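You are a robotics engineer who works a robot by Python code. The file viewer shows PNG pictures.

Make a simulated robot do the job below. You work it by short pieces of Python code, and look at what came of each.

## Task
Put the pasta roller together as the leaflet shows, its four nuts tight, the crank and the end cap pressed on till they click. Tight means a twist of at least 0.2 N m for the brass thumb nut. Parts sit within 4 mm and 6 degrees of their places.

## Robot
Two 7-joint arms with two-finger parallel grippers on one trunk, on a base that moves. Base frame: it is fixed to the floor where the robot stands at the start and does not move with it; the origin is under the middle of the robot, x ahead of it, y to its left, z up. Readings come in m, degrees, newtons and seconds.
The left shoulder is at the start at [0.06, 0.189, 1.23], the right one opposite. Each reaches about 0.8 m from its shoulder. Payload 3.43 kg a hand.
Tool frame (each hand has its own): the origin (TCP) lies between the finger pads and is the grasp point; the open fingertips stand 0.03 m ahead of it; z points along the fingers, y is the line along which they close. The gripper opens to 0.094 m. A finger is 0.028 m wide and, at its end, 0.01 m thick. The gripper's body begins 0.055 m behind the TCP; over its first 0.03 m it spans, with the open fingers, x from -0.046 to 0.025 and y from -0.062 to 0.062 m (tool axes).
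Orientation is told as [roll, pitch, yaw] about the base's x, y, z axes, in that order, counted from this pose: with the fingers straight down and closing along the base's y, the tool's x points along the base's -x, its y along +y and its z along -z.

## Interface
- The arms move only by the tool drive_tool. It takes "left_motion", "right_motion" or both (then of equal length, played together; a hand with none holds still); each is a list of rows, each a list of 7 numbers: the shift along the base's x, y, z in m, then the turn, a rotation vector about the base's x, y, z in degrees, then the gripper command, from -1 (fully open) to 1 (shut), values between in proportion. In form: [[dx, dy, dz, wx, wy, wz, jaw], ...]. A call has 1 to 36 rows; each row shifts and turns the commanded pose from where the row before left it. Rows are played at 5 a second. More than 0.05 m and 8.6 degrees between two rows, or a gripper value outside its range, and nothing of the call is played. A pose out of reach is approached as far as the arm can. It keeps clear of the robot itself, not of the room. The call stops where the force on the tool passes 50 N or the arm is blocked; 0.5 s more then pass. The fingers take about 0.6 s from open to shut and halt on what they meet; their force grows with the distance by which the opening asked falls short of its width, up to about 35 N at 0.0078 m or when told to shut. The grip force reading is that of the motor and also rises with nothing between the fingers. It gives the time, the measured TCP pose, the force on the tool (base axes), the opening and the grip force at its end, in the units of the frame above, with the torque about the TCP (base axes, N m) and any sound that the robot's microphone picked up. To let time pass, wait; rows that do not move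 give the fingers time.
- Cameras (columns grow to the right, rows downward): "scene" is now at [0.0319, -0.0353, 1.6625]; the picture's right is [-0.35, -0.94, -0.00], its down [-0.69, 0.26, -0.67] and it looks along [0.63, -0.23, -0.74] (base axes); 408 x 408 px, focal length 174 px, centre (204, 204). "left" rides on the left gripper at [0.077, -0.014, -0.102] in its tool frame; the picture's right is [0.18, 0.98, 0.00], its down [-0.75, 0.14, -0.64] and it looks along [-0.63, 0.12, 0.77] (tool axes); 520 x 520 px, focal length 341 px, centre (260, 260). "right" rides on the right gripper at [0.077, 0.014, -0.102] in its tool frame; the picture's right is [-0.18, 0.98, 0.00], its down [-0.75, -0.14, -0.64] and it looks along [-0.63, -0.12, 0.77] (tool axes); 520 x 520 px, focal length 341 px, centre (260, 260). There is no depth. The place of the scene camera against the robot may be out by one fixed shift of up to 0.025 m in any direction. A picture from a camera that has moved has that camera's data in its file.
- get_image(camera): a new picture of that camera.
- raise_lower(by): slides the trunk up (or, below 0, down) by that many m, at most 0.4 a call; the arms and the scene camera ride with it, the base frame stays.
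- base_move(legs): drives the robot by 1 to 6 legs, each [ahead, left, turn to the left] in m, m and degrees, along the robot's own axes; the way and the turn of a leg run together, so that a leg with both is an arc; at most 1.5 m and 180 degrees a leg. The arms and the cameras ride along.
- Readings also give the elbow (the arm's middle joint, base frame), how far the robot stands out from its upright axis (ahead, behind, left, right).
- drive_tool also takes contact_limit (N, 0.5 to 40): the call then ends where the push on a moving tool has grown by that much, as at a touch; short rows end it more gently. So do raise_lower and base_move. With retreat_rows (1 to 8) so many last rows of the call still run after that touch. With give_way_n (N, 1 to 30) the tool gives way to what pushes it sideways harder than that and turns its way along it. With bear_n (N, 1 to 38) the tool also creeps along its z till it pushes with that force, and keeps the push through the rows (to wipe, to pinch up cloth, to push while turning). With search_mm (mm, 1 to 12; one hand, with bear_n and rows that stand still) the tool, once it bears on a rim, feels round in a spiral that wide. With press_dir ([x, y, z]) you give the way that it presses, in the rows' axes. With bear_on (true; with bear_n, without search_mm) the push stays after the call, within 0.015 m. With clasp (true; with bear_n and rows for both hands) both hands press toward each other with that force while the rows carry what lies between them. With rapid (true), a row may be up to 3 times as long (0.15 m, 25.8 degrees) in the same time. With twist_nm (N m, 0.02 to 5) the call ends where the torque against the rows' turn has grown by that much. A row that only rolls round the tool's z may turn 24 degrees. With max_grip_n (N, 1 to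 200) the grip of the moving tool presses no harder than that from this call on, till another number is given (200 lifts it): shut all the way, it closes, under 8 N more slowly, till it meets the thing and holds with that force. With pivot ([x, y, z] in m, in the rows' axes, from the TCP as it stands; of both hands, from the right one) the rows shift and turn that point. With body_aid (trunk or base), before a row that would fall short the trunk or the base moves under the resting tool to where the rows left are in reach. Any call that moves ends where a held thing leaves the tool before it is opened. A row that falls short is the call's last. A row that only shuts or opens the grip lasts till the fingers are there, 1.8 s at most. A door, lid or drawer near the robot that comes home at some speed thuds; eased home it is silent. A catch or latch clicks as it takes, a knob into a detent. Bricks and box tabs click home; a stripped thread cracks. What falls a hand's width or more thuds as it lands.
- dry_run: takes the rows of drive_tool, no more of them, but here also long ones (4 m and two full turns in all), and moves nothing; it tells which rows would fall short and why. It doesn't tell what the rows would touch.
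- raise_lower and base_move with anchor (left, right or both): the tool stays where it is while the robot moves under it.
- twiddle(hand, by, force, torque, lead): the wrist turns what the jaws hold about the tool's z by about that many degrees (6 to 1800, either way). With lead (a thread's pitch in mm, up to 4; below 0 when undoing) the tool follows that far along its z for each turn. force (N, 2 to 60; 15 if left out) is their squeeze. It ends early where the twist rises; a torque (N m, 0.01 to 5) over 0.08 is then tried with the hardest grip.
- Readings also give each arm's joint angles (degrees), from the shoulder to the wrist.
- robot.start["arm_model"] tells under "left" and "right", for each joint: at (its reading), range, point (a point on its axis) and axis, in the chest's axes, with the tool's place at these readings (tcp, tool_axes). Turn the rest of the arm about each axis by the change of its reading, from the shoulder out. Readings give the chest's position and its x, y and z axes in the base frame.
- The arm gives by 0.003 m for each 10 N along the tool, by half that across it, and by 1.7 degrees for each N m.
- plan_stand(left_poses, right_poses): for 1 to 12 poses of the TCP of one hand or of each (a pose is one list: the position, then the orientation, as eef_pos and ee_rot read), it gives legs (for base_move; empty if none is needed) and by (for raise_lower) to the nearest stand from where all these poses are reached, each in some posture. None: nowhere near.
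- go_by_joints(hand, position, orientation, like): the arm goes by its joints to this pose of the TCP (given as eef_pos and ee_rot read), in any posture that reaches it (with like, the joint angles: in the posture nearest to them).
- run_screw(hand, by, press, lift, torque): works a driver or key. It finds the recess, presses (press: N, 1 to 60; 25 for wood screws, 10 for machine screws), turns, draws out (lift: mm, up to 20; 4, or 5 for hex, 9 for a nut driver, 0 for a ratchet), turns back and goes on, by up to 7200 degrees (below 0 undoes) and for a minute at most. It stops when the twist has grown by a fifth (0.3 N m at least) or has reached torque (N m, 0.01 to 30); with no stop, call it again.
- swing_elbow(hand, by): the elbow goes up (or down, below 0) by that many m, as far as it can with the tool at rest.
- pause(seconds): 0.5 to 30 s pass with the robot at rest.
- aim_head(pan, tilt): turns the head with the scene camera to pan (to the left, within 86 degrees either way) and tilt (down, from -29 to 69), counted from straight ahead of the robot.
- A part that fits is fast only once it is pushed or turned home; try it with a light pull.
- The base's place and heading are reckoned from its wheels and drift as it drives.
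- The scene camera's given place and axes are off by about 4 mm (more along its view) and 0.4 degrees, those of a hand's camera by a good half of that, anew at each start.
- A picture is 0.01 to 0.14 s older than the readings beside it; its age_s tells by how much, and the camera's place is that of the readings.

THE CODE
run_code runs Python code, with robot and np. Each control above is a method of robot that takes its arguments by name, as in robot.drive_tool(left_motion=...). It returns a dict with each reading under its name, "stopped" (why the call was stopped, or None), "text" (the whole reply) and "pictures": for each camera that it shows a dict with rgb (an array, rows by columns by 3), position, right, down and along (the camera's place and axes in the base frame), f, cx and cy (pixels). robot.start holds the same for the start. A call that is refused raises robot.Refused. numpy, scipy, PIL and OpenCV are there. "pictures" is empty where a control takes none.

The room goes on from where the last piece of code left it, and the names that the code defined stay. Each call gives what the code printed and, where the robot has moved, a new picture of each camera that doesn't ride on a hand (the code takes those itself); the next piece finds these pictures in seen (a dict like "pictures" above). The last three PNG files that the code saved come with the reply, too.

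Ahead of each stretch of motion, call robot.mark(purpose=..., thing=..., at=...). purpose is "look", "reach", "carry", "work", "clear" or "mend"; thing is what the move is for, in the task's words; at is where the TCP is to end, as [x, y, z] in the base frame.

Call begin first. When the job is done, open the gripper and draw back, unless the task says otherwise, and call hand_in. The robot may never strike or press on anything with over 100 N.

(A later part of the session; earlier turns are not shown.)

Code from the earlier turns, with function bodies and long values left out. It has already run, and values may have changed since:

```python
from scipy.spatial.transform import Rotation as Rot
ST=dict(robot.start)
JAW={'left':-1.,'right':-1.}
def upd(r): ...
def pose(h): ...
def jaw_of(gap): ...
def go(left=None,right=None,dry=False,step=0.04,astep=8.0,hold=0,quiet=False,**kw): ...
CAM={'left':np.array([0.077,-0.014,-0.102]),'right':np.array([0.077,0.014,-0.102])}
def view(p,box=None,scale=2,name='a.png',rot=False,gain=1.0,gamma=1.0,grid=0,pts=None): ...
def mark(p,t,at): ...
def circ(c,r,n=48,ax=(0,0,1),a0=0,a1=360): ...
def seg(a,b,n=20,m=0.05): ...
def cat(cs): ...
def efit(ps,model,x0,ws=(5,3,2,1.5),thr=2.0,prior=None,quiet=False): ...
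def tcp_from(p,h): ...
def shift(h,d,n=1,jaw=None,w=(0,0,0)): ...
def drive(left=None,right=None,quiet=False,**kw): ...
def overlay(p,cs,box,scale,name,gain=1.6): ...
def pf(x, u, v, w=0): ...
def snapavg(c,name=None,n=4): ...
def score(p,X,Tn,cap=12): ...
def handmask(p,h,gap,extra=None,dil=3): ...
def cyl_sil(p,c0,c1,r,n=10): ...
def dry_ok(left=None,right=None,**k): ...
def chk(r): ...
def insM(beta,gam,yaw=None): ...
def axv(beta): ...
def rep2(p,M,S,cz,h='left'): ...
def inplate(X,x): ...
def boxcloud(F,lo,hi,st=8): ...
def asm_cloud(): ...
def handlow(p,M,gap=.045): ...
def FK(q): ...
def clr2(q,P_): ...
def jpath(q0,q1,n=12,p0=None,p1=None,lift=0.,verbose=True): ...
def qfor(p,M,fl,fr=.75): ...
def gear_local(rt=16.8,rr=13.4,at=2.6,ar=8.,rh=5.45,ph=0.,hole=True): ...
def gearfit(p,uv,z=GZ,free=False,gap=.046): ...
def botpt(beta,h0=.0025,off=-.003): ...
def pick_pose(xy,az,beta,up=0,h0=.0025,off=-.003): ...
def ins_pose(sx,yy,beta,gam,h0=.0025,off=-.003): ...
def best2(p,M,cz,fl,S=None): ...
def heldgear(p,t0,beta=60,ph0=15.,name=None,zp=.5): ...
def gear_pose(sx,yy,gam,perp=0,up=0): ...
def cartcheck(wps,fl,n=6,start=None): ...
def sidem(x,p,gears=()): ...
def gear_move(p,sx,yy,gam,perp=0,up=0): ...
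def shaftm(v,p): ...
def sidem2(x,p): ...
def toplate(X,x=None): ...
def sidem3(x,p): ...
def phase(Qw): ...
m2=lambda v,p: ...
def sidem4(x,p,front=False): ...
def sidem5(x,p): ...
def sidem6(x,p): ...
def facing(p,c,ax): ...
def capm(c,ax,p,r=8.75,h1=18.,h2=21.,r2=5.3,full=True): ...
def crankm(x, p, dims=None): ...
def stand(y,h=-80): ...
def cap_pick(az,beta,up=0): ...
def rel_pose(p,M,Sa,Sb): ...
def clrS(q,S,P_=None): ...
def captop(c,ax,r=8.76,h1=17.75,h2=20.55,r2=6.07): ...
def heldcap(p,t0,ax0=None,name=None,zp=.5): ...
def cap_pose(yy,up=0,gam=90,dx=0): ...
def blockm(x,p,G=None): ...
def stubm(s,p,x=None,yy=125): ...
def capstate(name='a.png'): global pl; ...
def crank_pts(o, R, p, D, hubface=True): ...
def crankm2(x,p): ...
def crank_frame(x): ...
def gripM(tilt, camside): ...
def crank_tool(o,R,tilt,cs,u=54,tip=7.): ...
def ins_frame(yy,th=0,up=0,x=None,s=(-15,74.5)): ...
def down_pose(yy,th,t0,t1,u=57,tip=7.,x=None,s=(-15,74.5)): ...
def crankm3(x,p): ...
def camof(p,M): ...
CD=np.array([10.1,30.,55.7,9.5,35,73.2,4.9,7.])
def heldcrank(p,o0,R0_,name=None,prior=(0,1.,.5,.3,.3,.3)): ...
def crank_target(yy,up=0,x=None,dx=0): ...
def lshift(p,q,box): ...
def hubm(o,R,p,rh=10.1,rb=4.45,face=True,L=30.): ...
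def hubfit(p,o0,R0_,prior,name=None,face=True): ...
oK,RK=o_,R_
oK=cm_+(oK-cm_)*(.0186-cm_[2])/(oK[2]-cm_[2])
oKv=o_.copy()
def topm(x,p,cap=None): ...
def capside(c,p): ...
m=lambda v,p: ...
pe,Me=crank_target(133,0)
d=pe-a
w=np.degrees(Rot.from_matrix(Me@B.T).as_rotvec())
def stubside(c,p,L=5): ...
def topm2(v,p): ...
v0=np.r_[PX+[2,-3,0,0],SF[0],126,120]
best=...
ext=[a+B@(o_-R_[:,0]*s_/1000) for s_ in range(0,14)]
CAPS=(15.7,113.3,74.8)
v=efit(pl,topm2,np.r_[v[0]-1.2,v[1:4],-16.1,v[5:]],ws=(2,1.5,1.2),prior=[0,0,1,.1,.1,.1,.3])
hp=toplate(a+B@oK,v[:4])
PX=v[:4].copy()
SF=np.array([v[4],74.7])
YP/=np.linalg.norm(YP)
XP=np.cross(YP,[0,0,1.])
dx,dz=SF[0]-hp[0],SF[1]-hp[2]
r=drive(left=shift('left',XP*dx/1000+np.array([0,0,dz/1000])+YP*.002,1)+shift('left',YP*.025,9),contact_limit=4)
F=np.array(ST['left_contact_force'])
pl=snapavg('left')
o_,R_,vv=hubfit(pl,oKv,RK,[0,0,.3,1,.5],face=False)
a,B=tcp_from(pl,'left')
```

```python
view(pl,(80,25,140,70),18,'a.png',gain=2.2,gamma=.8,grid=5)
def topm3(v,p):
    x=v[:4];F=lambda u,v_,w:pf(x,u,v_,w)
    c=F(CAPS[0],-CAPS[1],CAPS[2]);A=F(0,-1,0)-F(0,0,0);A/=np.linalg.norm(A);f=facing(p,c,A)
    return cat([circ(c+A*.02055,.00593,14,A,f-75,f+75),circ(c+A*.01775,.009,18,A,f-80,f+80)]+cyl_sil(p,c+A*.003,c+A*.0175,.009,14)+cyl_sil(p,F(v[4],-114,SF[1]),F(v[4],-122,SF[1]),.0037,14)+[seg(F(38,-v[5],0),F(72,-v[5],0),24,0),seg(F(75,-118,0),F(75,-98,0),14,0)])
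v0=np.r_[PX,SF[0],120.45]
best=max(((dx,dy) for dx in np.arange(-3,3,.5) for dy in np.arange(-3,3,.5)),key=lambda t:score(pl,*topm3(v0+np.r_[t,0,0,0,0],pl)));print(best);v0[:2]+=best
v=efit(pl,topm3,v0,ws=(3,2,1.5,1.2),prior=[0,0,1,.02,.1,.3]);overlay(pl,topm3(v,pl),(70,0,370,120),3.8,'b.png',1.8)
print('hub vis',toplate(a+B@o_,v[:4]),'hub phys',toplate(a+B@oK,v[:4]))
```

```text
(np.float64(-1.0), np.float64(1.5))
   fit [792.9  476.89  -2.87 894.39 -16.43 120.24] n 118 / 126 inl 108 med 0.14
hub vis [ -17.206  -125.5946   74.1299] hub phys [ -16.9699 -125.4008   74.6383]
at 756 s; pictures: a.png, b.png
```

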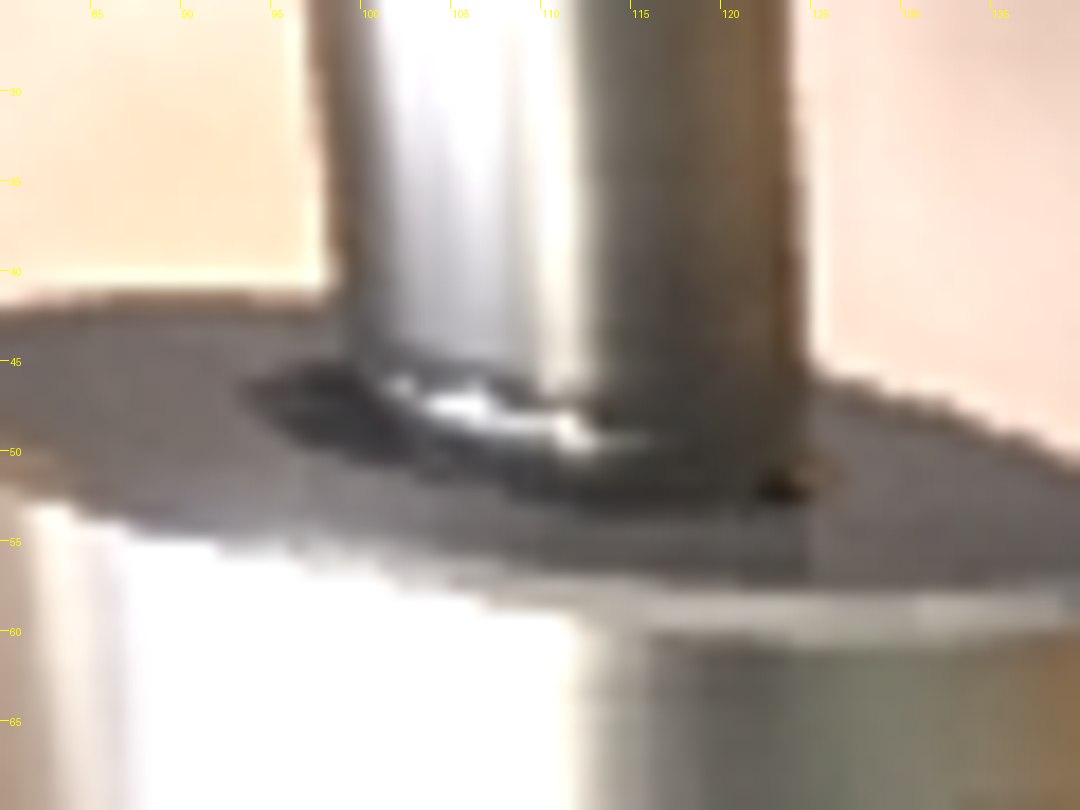

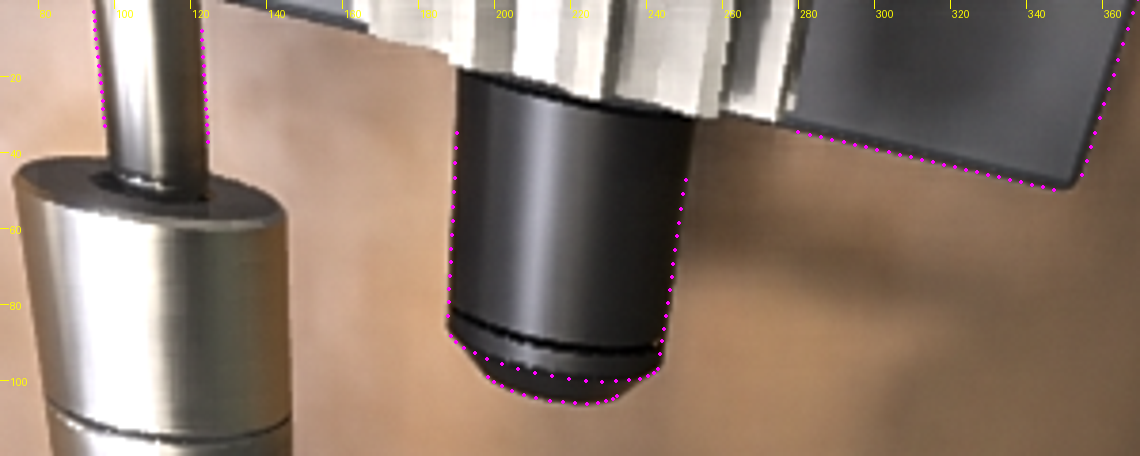

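```python
PX=v[:4].copy();SF=np.array([v[4],74.7]);YP=pf(PX,0,1,0)-pf(PX,0,0,0);YP/=np.linalg.norm(YP);XP=np.cross(YP,[0,0,1.])
P1g=pose('left')[0]
ang=np.radians(-90+45*np.arange(12));rad=np.r_[np.linspace(1.1,1.8,10),1.2,0]
pts=np.vstack([[0,0],np.c_[rad*np.cos(ang)+.3,rad*np.sin(ang)]])
rows=[list(XP*e[0]/1000+np.array([0,0,e[1]/1000]))+[0,0,0,1.] for e in np.diff(pts,axis=0)]
r=drive(left=rows,bear_n=3,press_dir=[float(x) for x in YP])
d=pose('left')[0]-P1g;print(d@XP,d@YP,d[2]);F=np.array(ST['left_contact_force']);print('F',np.round([F@XP,F@YP,F[2]],1),r.get('heard'))
pl=snapavg('left');o_,R_,vv=hubfit(pl,oKv,RK,[0,0,.3,1,.5],face=False);view(pl,(30,0,400,200),3,'a.png',gain=1.5,grid=20)
```

```text
t 758.4 stopped: None
  left [0.8752 0.0216 0.9873] [  -0.1   -0.1 -111.3] F [-1.1, -0.9, 1.0] T [0.07, 0.03, 0.09] gap 0.0189 gf 22.2 q [107.5, 72.8, -2.9, 69.4, 0.2, 40.7, -120.1]
  > left joints allow a turn about the tool's z of: [50.0, -290.0]
  > stops so far: 3, the hardest at 61 N
0.0018908470377066418 -0.00044124537390867957 -0.0008000000000000229
F [-0.7 -1.2  1. ] None
   fit [ 0.4  -0.5  -0.45  0.08 -0.14] n 63 / 64 inl 50 med 0.21
at 758 s; pictures: scene, a.png
```

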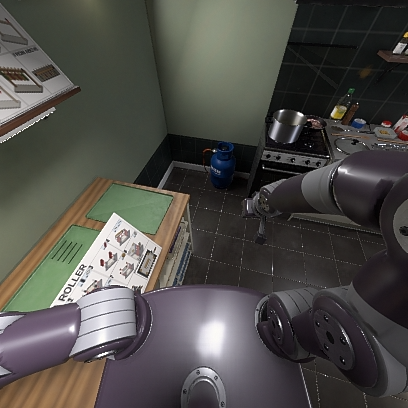

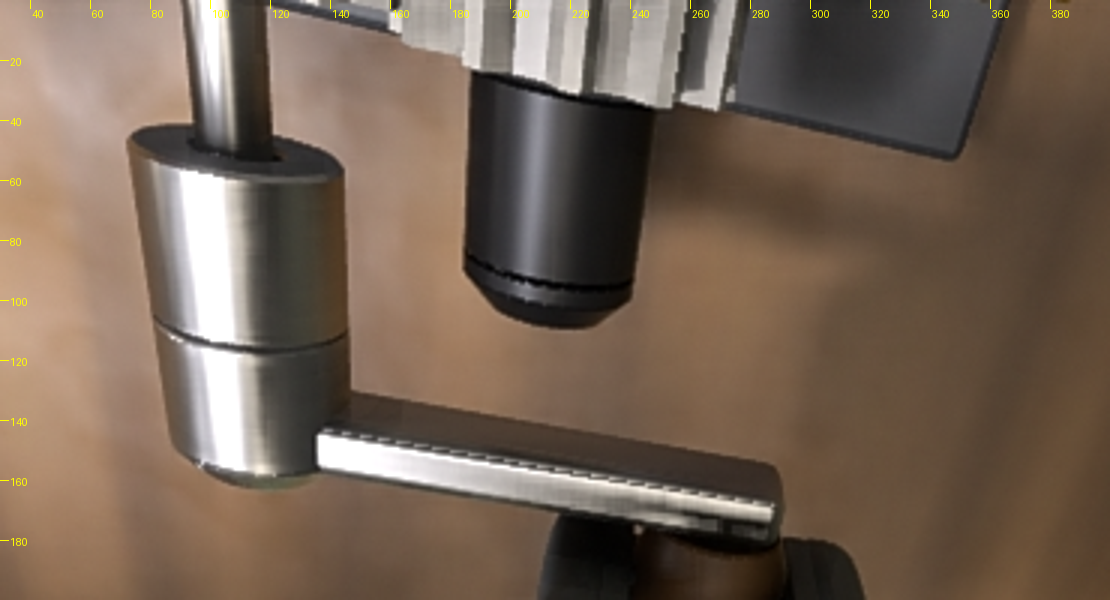

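```python
P1g=pose('left')[0]
r=drive(left=shift('left',-XP*.0006+np.array([0,0,.0008])+YP*.001,1)+shift('left',YP*.018,8),contact_limit=4)
def hubstate(name='a.png'):
    global pl,o_,R_
    F=np.array(ST['left_contact_force']);T=np.array(ST['left_wrist_torque']);print('F',np.round([F@XP,F@YP,F[2]],1),'T',np.round([T@XP,T@YP,T[2]],2))
    pl=snapavg('left');o_,R_,vv=hubfit(pl,oKv,RK,[0,0,.3,1,.5],face=False);view(pl,(30,0,400,200),3,name,gain=1.5,grid=20)
d=pose('left')[0]-P1g;print(d@XP,d@YP,d[2],r.get('heard'));hubstate()
```

```text
t 760.5 stopped: stopped in row 8 (left hand): the force on the tool changed by as much as was asked; the commanded pose now lies on the row's line, as far along as the tool got
  left [0.8789 0.0347 0.9881] [  -0.2   -0.2 -111.6] F [1.7, -1.5, 0.8] T [-0.01, 0.02, -0.16] gap 0.0189 gf 22.3 q [108.7, 73.9, -3.4, 67.3, 0.3, 42.3, -121.9]
  > left joints allow a turn about the tool's z of: [50.0, -290.0]
  > heard: snap
  > stops so far: 3, the hardest at 61 N
  > stopped in row 8 (left hand): the force on the tool changed by as much as was asked; the commanded pose now lies on the row's line, as far along as the tool got
-0.0013286258995215188 0.013547499888138805 0.0008000000000000229 snap
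F [ 2.1 -0.8  0.8] T [-0.02  0.01 -0.16]
   fit [ 0.3  -0.32 -0.07 -0.05 -0.18] n 62 / 64 inl 47 med 0.15
at 761 s; pictures: scene, a.png
```

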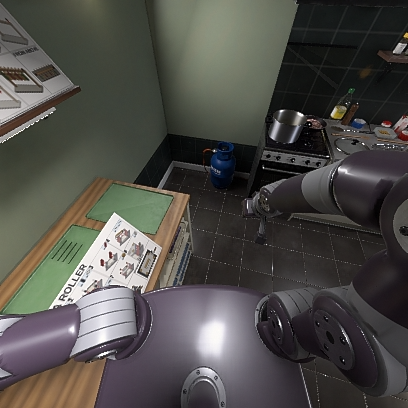

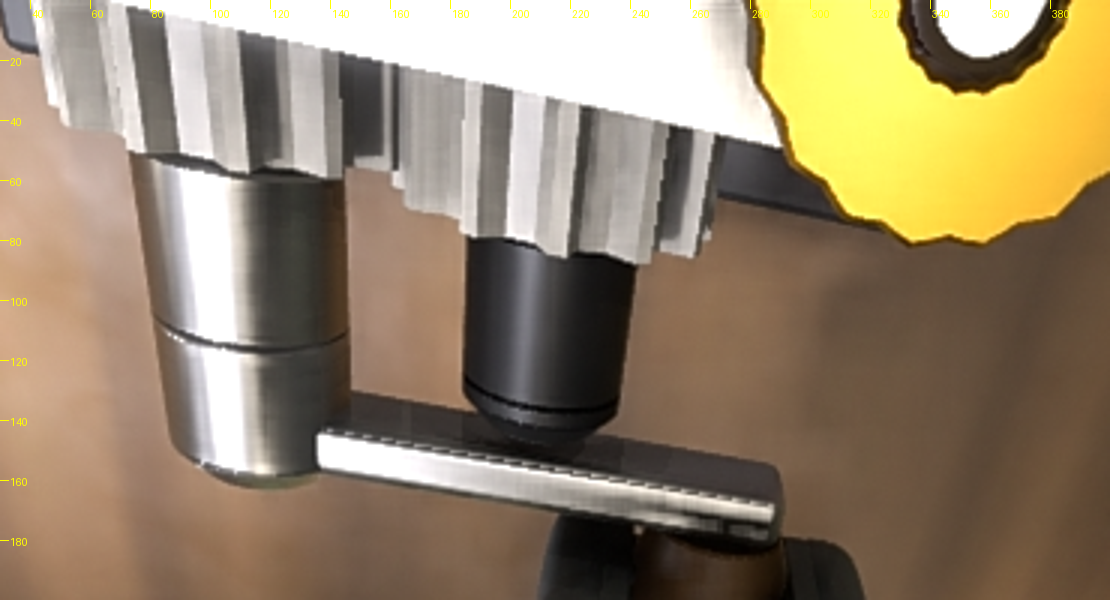

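```python
pl_k1=pl;P1g=pose('left')[0]
r=drive(left=shift('left',XP*.0008-YP*.001,1)+shift('left',-YP*.002,3)+shift('left',[0,0,0],2))
d=pose('left')[0]-P1g;print(d@XP,d@YP,d[2],r.get('heard'));hubstate()
for bx in((60,35,140,70),(190,110,245,150),(300,55,380,90)): print(bx,lshift(pl_k1,pl,bx))
```

```text
t 761.8 stopped: None
  left [0.8765 0.0322 0.9891] [   0.    -0.2 -111.7] F [1.5, 1.5, 0.4] T [0.03, 0.01, -0.13] gap 0.0189 gf 22.1 q [108.4, 73.4, -3.1, 68.1, 0.3, 41.7, -121.5]
  > left joints allow a turn about the tool's z of: [50.0, -290.0]
  > stops so far: 3, the hardest at 61 N
-0.0013238441787411185 -0.0032027233084382417 0.0010000000000000009 None
F [0.9 1.9 0.4] T [ 0.02  0.02 -0.13]
   fit [ 0.18 -0.22 -0.09 -0.12 -0.3 ] n 60 / 64 inl 45 med 0.17
(60, 35, 140, 70) [ 0.37 -0.37]
(190, 110, 245, 150) [ 0.32 -1.11]
(300, 55, 380, 90) [  6.32 -16.89]
at 762 s; pictures: scene, a.png
```

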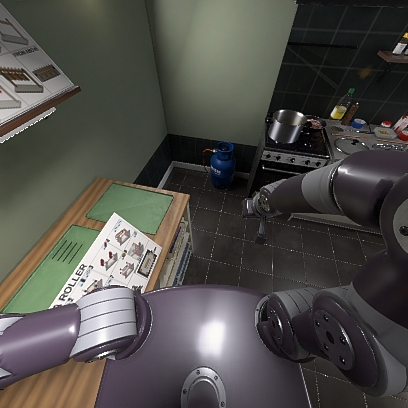

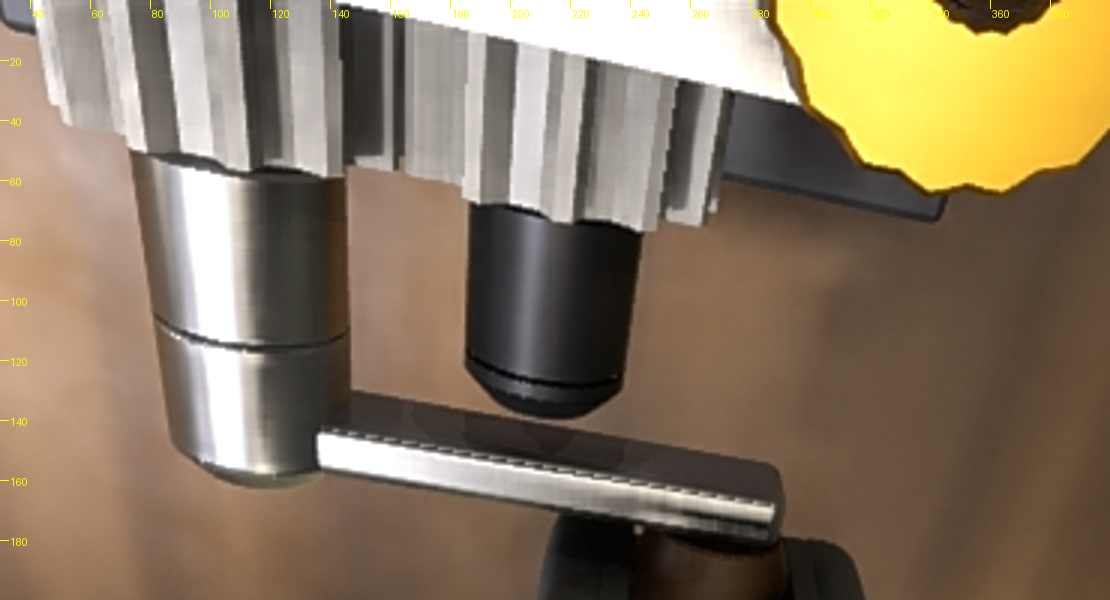

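```python
P1g=pose('left')[0]
r=chk(drive(left=shift('left',YP*.0028+XP*.0004,2)+shift('left',[0,0,0],1)))
d=pose('left')[0]-P1g;print(d@XP,d@YP,d[2],r.get('heard'));hubstate('b.png');print(lshift(pl_k1,pl,(300,40,380,75)))
pc_=pose('left')[0]+np.array([0,0,.035])-YP*.02-XP*.02
mark('clear','crank',pc_)
JO=jaw_of(.042)
r=chk(drive(left=shift('left',[0,0,0],2,jaw=JO)+shift('left',[0,0,.02],1,jaw=JO)+shift('left',np.array([0,0,.015])-YP*.02-XP*.02,2,jaw=JO)));print('heard',r.get('heard'))
pl=snapavg('left');view(pl,(0,0,520,330),2.2,'a.png',gain=1.4,grid=20)
```

```text
t 762.6 stopped: None
  left [0.8796 0.0331 0.9893] [   0.1   -0.2 -111.4] F [-0.2, -0.2, -2.1] T [-0.05, -0.07, 0.01] gap 0.0189 gf 21.7 q [108.7, 73.7, -3.3, 67.4, 0.3, 42.1, -121.6]
  > left joints allow a turn about the tool's z of: [50.0, -290.0]
  > stops so far: 3, the hardest at 61 N
0.0025588071095896422 0.001967868434604848 0.00019999999999997797 None
F [-0.1 -0.3 -2.1] T [-0.02 -0.08  0.01]
   fit [ 0.2  -0.24 -0.11 -0.15 -0.25] n 60 / 64 inl 45 med 0.17
[ 0.21 -2.7 ]
t 764.4 stopped: None
  left [0.852  0.0209 1.0241] [   0.1   -0.2 -111.4] F [-0.5, -0.3, 1.2] T [0.04, 0.02, 0.0] gap 0.0418 gf 0.1 q [107.8, 63.3, -0.7, 79.1, 0.4, 38.2, -120.8]
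  > left joints allow a turn about the tool's z of: [50.0, -290.0]
  > stops so far: 3, the hardest at 61 N
heard None
at 764 s; pictures: scene, b.png, a.png
```

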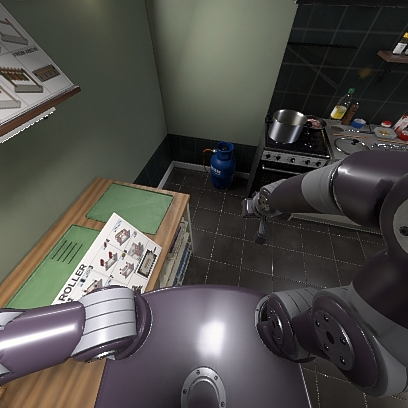

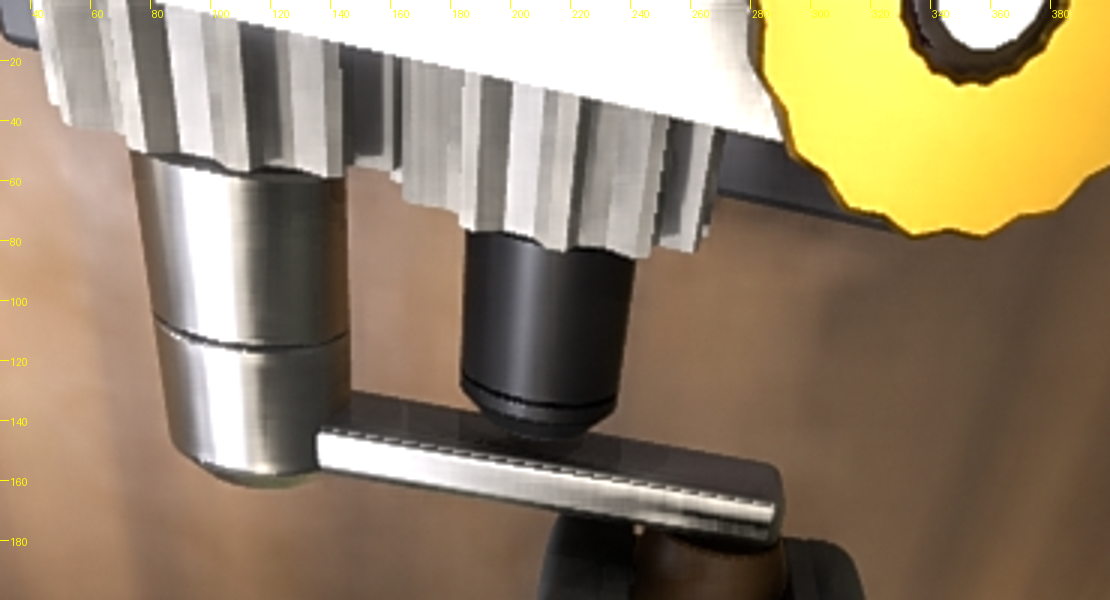

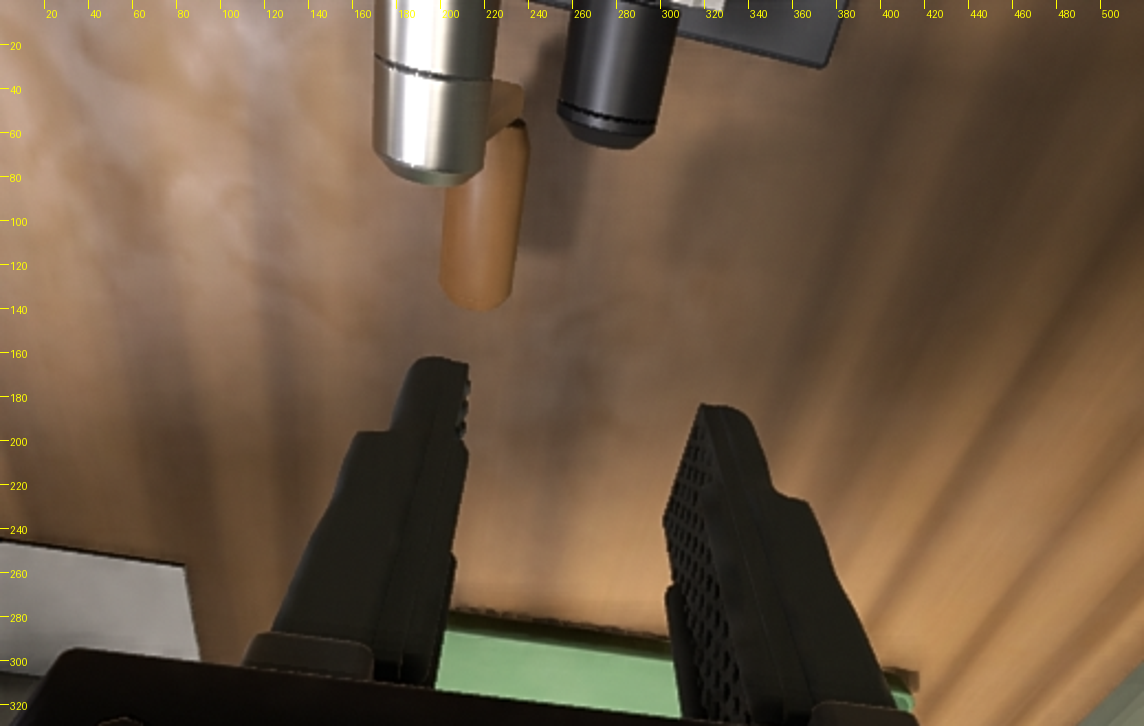

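```python
pl_h0=pl;handmask(pl,'left',.042,dil=1)
def finalm(v,p):
    # v: plate x,y,z ; stub x, hub face yy, theta
    x=np.array([v[0],v[1],PX[2],v[2]]);o,R=ins_frame(v[4],v[5],0,x,(v[3],74.7));F=lambda u,v_,w=0:o+R@np.array([u,v_,w])/1000;ax=R[:,0]
    f0=facing(p,F(0,0),ax);f1=facing(p,F(73,CD[2]),ax);G=lambda *a:pf(x,*a)
    c=G(CAPS[0],-CAPS[1],CAPS[2]);f=facing(p,c,ax)
    return cat(cyl_sil(p,F(11,0),F(29,0),.0101,10)+[circ(F(16,0),.0101,12,ax,f0-70,f0+70),circ(F(30,0),.0101,10,ax,f0-60,f0+60)]+cyl_sil(p,F(50,CD[2]),F(72,CD[2]),.00985,14)
      +[circ(c+ax*.02055,.00593,10,ax,f-75,f+75),circ(c+ax*.01775,.009,12,ax,f-80,f+80)]+cyl_sil(p,c+ax*.006,c+ax*.0175,.009,10)+[seg(G(42,-120.3,0),G(72,-120.3,0),16,0),seg(G(75,-118,0),G(75,-106,0),10,0)])
v0=np.array([PX[0],PX[1],PX[3],SF[0],112.,90.])
best=max(((dx,dy,th) for dx in np.arange(-3,3.1,1) for dy in np.arange(-3,3.1,1) for th in range(76,105,2)),key=lambda t:score(pl,*finalm(v0+np.r_[t[0],t[1],0,0,0,t[2]-90],pl)));print(best)
v=efit(pl,finalm,v0+np.r_[best[0],best[1],0,0,0,best[2]-90],ws=(3,2,1.5,1.2),prior=[0,0,.5,.2,.1,0]);overlay(pl,finalm(v,pl),(150,0,400,160),4.5,'a.png',1.5);VF=v
p2=snapavg('left');print(lshift(pl,p2,(195,100,245,150)))
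```

```text
(np.float64(-2.0), np.float64(0.0), 82)
   fit [791.16 476.96 891.66 -16.21 112.37  82.29] n 119 / 138 inl 101 med 0.2
[-0.    0.04]
at 764 s; pictures: a.png
```

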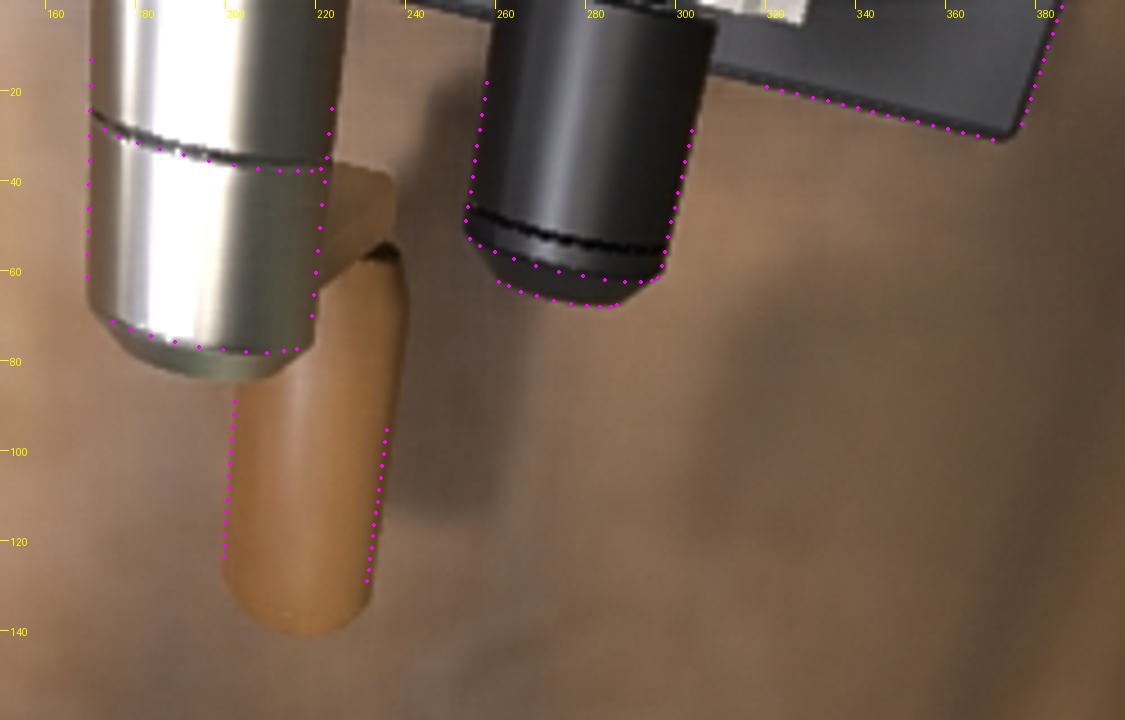

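```python
r=upd(robot.pause(seconds=2));print(r.get('heard'))
pl=snapavg('left');handmask(pl,'left',.042,dil=1)
v=efit(pl,finalm,VF,ws=(4,3,2,1.5,1.2),prior=[0,0,.5,.2,.1,0]);overlay(pl,finalm(v,pl),(150,0,400,160),4.5,'a.png',1.5);VF=v
print(lshift(pl_h0,pl,(195,100,245,150)))
```

```text
None
   fit [791.16 476.94 891.74 -16.23 112.3   82.25] n 122 / 138 inl 100 med 0.24
[-0.04  0.11]
at 766 s; pictures: scene, a.png
```

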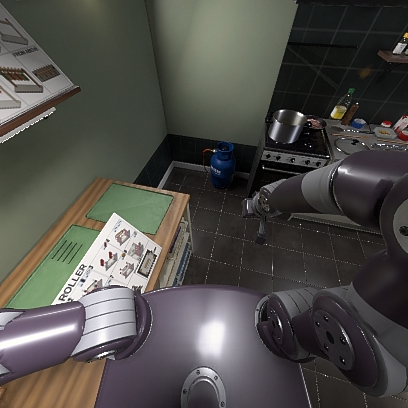

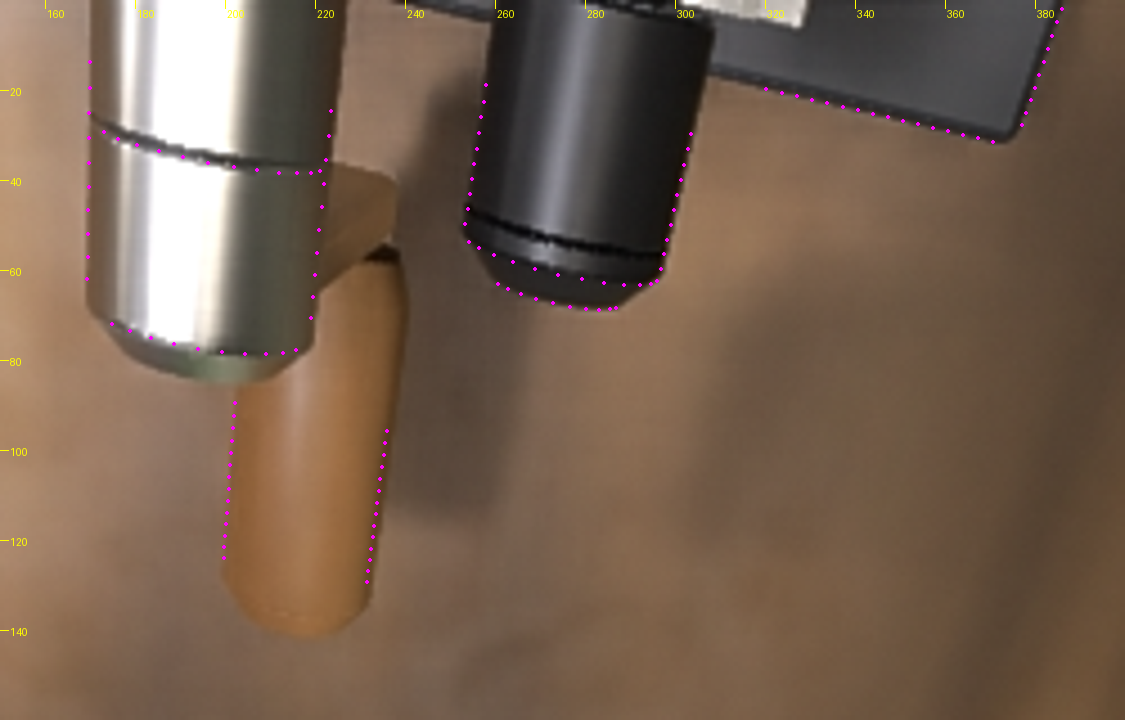

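```python
XF=np.array([VF[0],VF[1],PX[2],VF[2]]);Rk=ins_frame(112,0,0,XF)[1];Mn=Rk@gripM(25,-1)
cn=pf(XF,VF[3],-173,74.7-55.7)                     # point on the handle's axis when it hangs plumb
tn=np.array([.0021-.003,.0006,.0291-.008])         # where it should lie between the pads
pn=cn-Mn@tn;a,B=tcp_from(pl,'left')
print(best2(pn,Mn,ST['chest position'][2],False),'low %.3f'%handlow(pn,Mn,.05),toplate(pn+Mn@CAM['left'],XF).round(),toplate(pn+Mn@np.array([.015,0,.029]),XF).round())
cartcheck([(pn-Mn[:,2]*.035,Mn),(pn,Mn)],False,3)
JN=jaw_of(.05)
off=pose('left')[0]-a
dry_ok(left=[(pn+off-Mn[:,2]*.035,Mn,JN),(pn+off,Mn,JN)],step=.03)
```

```text
([(0.069, 23), (0.085, 29), (0.094, 29)], [100, 54, 42, 60, -61, 26, -57]) low 0.897 [ -31. -154.  163.] [ -17. -155.   19.]
   [0.789 0.288 1.003] [105, 47, 36, 60, -13, 34, -107] arm-leaf 0.156 hand-leaf 0.120 hand-asm 0.043 low 0.972
   [0.777 0.285 0.983] [102, 46, 41, 62, -33, 28, -85] arm-leaf 0.124 hand-leaf 0.106 hand-asm 0.044 low 0.950
   [0.765 0.282 0.962] [98, 48, 41, 67, -60, 27, -56] arm-leaf 0.095 hand-leaf 0.105 hand-asm 0.050 low 0.929
   [0.765 0.287 0.951] [99, 49, 45, 61, -58, 27, -58] arm-leaf 0.091 hand-leaf 0.111 hand-asm 0.050 low 0.918
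   [0.765 0.292 0.941] [100, 52, 42, 62, -60, 27, -57] arm-leaf 0.090 hand-leaf 0.119 hand-asm 0.046 low 0.908
   [0.765 0.297 0.93 ] [100, 54, 42, 60, -61, 26, -57] arm-leaf 0.087 hand-leaf 0.125 hand-asm 0.037 low 0.897
6 rows; every row is in reach
at 766 s; pictures: scene
```

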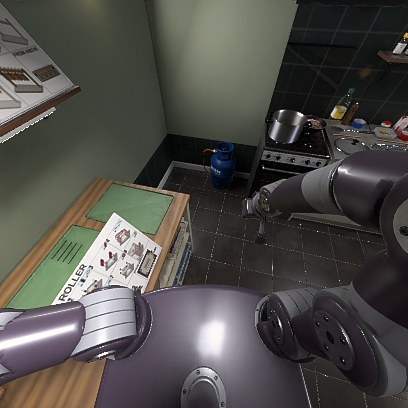

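```python
mark('work','crank',pn+off)
r=chk(go(left=[(pn+off-Mn[:,2]*.03,Mn,JN)],step=.03))
r=drive(left=shift('left',Mn[:,2]*.03,5),contact_limit=3)
pl=snapavg('left');handmask(pl,'left',.05,dil=1)
def finalm2(v,p):
    x=np.array([v[0],v[1],PX[2],v[2]]);o,R=ins_frame(v[4],v[5],0,x,(v[3],74.7));F=lambda u,v_,w=0:o+R@np.array([u,v_,w])/1000;ax=R[:,0]
    f0=facing(p,F(0,0),ax);G=lambda *a:pf(x,*a);c=G(CAPS[0],-CAPS[1],CAPS[2]);f=facing(p,c,ax)
    return cat(cyl_sil(p,F(16,0),F(29,0),.0101,10)+[circ(F(16,0),.0101,12,ax,f0-70,f0+70),circ(F(30,0),.0101,14,ax,f0-80,f0+80)]+cyl_sil(p,F(42,CD[2]),F(72,CD[2]),.00985,18)
      +[circ(c+ax*.02055,.00593,16,ax),circ(c+ax*.01775,.009,12,ax,f-80,f+80)]+[seg(G(-70,-120.3,0),G(-35,-120.3,0),16,0),seg(G(35,-120.3,0),G(72,-120.3,0),16,0),seg(G(75,-118,0),G(75,-100,0),10,0),seg(G(-75,-118,0),G(-75,-100,0),10,0)])
overlay(pl,finalm2(VF,pl),(0,0,520,330),2.2,'a.png',1.5)
```

```text
t 767.8 stopped: None
  left [0.8142 0.0253 0.9569] [   0.1   25.  -111.5] F [0.2, -0.6, 0.3] T [-0.02, -0.01, 0.01] gap 0.0499 gf 0.0 q [98.7, 58.2, 20.3, 82.8, -70.2, 24.7, -45.0]
  > left joints allow a turn about the tool's z of: [130.0, -250.0]
  > stops so far: 3, the hardest at 61 N
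t 769.5 stopped: None
  left [0.8188 0.0379 0.9306] [   0.1   25.  -111.5] F [0.4, -0.4, 0.1] T [-0.01, 0.01, 0.01] gap 0.0499 gf 0.2 q [100.5, 63.2, 20.3, 78.0, -71.9, 24.1, -45.0]
  > left joints allow a turn about the tool's z of: [130.0, -260.0]
  > stops so far: 3, the hardest at 61 N
at 770 s; pictures: scene, a.png
```

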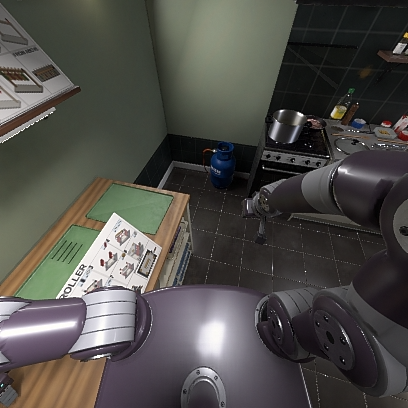

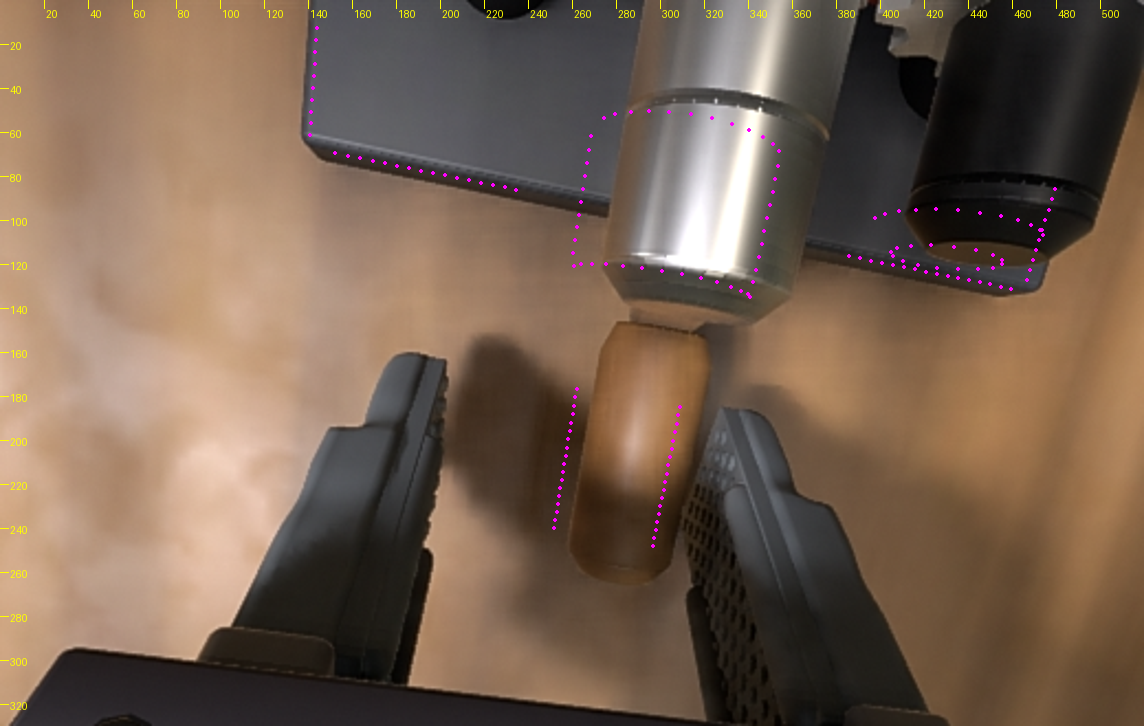

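```python
import itertools
best=max(itertools.product(np.arange(0,5.1,.5),np.arange(-3,3.1,1),np.arange(0,8.1,1),(0,)),key=lambda t:score(pl,*finalm2(VF+np.r_[t[0],t[1],t[2],0,0,t[3]],pl)));print(best)
v=efit(pl,finalm2,VF+np.r_[best[0],best[1],best[2],0,0,0],ws=(5,4,3,2,1.5,1.2),prior=[0,0,0,.2,.1,0]);overlay(pl,finalm2(v,pl),(120,0,520,290),2.8,'a.png',1.5)
XF=np.array([v[0],v[1],PX[2],v[2]]);a,B=tcp_from(pl,'left');print(toplate(a+B@tn,XF));VF2=v
```

```text
(np.float64(2.5), np.float64(0.0), np.float64(4.0), 0)
   fit [791.37 476.47 898.67 -14.13 112.2   82.33] n 119 / 162 inl 90 med 0.26
[ -16.9039 -172.1226   11.6892]
at 770 s; pictures: a.png
```

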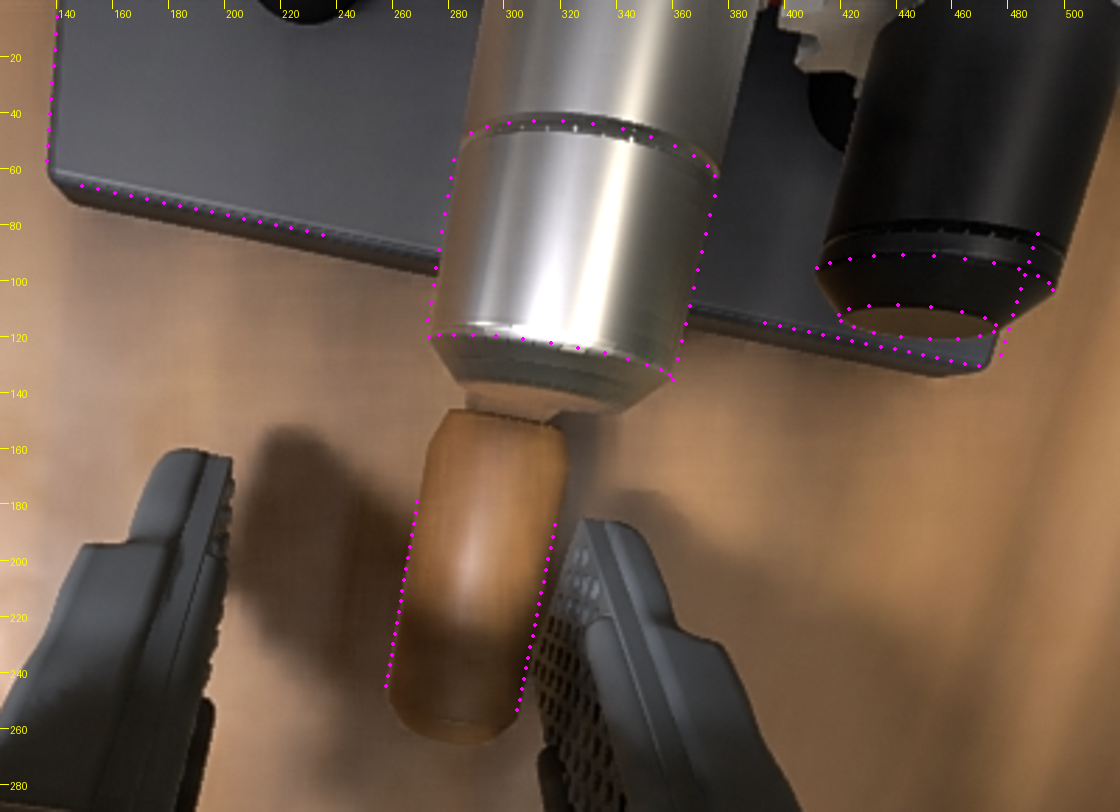

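```python
rows=[[0,0,0,0,0,0,jaw_of(g)] for g in(.041,.036,.0315,.0282,.025,.025)]
r=chk(drive(left=rows));print('heard',r.get('heard'))
pl=snapavg('left');handmask(pl,'left',.027,dil=1)
best=max(np.arange(84,96,.5),key=lambda t:score(pl,*finalm2(np.r_[VF2[:5],t],pl)));print(best)
v=efit(pl,finalm2,np.r_[VF2[:5],best],ws=(3,2,1.5,1.2),prior=[0,0,.3,.2,.1,0]);overlay(pl,finalm2(v,pl),(120,0,520,290),2.8,'a.png',1.5)
```

```text
t 771.3 stopped: None
  left [0.819  0.038  0.9302] [  -0.1   24.9 -111.5] F [-0.3, 0.0, 0.2] T [0.02, -0.01, 0.04] gap 0.0249 gf 0.1 q [100.5, 63.6, 19.7, 78.0, -70.9, 24.2, -46.1]
  > left joints allow a turn about the tool's z of: [130.0, -260.0]
  > stops so far: 3, the hardest at 61 N
heard None
90.5
   fit [791.49 476.79 898.41 -14.18 112.91  90.68] n 84 / 162 inl 65 med 0.22
at 771 s; pictures: scene, a.png
```

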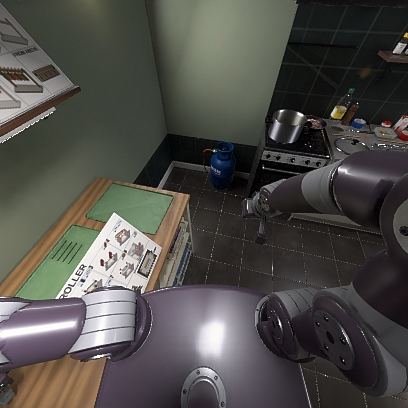

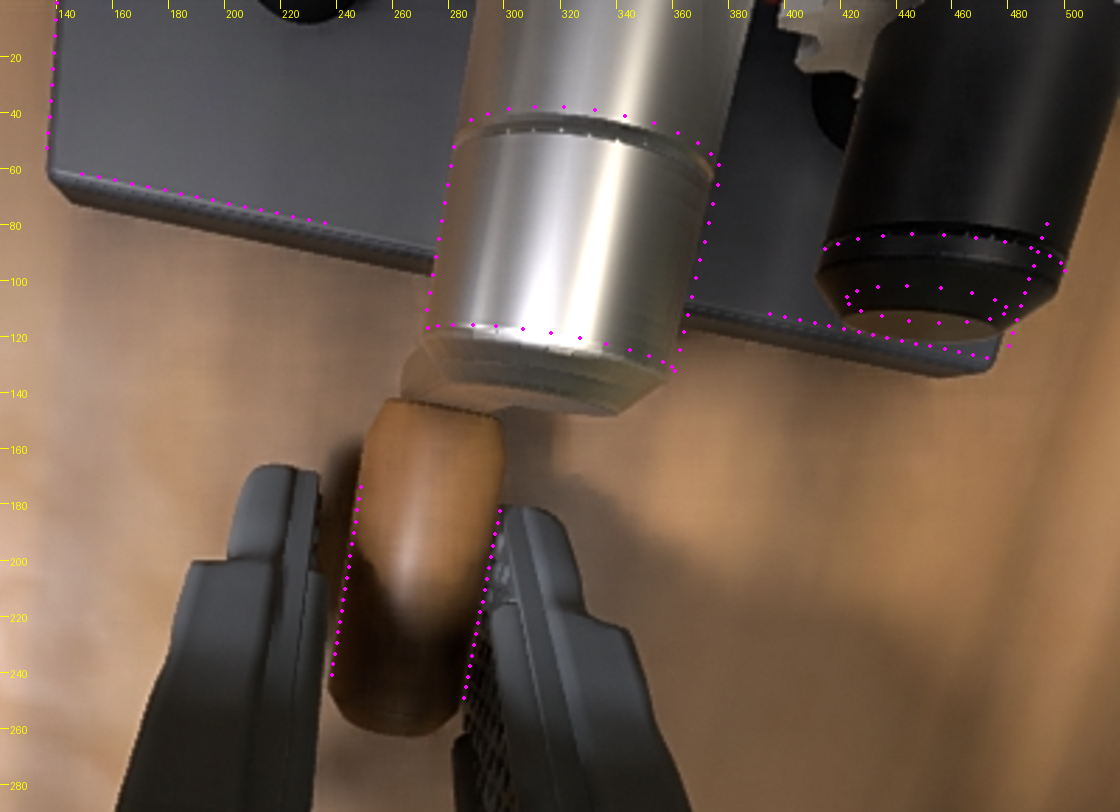

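```python
p0,M0=pose('left');p1=p0-M0[:,2]*.05
Me=Rk@gripM(48,-1);pe=pf(XF,-15,-225,230)
print(best2(pe,Me,ST['chest position'][2],False),best2(pe,Me,ST['chest position'][2],True))
cartcheck([(p1,M0),(pe,Me)],False,4)
JAW['left']=jaw_of(.04);ok=dry_ok(left=[(p1,M0,jaw_of(.05)),(pe,Me,-1.)],step=.035);JAW['left']=jaw_of(.025)
```

```text
([(0.111, 4), (0.111, 5), (0.111, 1)], [85, 35, 24, 94, -74, 50, -36]) ([(0.111, 26), (0.111, 32), (0.111, 1)], [85, 27, 38, 85, 108, -51, 140])
   [0.764 0.291 0.942] [100, 52, 42, 62, -60, 27, -57] arm-leaf 0.089 hand-leaf 0.117 hand-asm 0.047 low 0.908
   [0.764 0.285 0.953] [99, 48, 45, 62, -58, 27, -59] arm-leaf 0.091 hand-leaf 0.109 hand-asm 0.051 low 0.920
   [0.764 0.28  0.964] [98, 48, 41, 67, -59, 27, -57] arm-leaf 0.095 hand-leaf 0.103 hand-asm 0.051 low 0.931
   [0.764 0.275 0.976] [98, 43, 47, 64, -56, 28, -60] arm-leaf 0.097 hand-leaf 0.095 hand-asm 0.052 low 0.942
   [0.764 0.269 1.014] [94, 40, 41, 74, -65, 33, -49] arm-leaf 0.097 hand-leaf 0.078 hand-asm 0.057 low 0.981
   [0.764 0.264 1.052] [91, 34, 43, 76, -68, 39, -45] arm-leaf 0.098 hand-leaf 0.069 hand-asm 0.084 low 1.020
   [0.765 0.258 1.09 ] [88, 31, 39, 82, -70, 44, -41] arm-leaf 0.102 hand-leaf 0.069 hand-asm 0.108 low 1.059
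   [0.765 0.253 1.129] [85, 35, 24, 94, -74, 50, -36] arm-leaf 0.113 hand-leaf 0.071 hand-asm 0.138 low 1.098
7 rows; every row is in reach
at 771 s; pictures: scene
```

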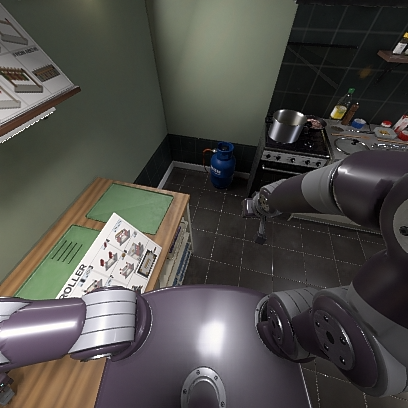

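```python
Me=Rk@gripM(46,-1);mark('clear','pasta roller',pe)
chk(drive(left=[[0,0,0,0,0,0,jaw_of(.036)],[0,0,0,0,0,0,jaw_of(.042)]]+shift('left',-M0[:,2]*.02,1,jaw=jaw_of(.046)),quiet=True))
r=chk(go(left=[(p1,M0,jaw_of(.055)),(pe,Me,-1.)],step=.035));print('heard',r.get('heard'))
pl=snapavg('left');view(pl,None,2,'a.png',gain=1.2,grid=40);view(pl,(150,0,400,290),4,'b.png',gain=1.3,grid=20)
```

```text
t 775.4 stopped: None
  left [ 0.8063 -0.0033  1.125 ] [  -0.2   46.1 -111.5] F [0.5, -0.8, -0.4] T [-0.01, 0.01, 0.0] gap 0.0938 gf 0.1 q [86.3, 35.0, 22.1, 96.0, -73.4, 48.0, -36.9]
  > left joints allow a turn about the tool's z of: [130.0, -220.0]
  > stops so far: 3, the hardest at 61 N
heard None
at 775 s; pictures: scene, a.png, b.png
```

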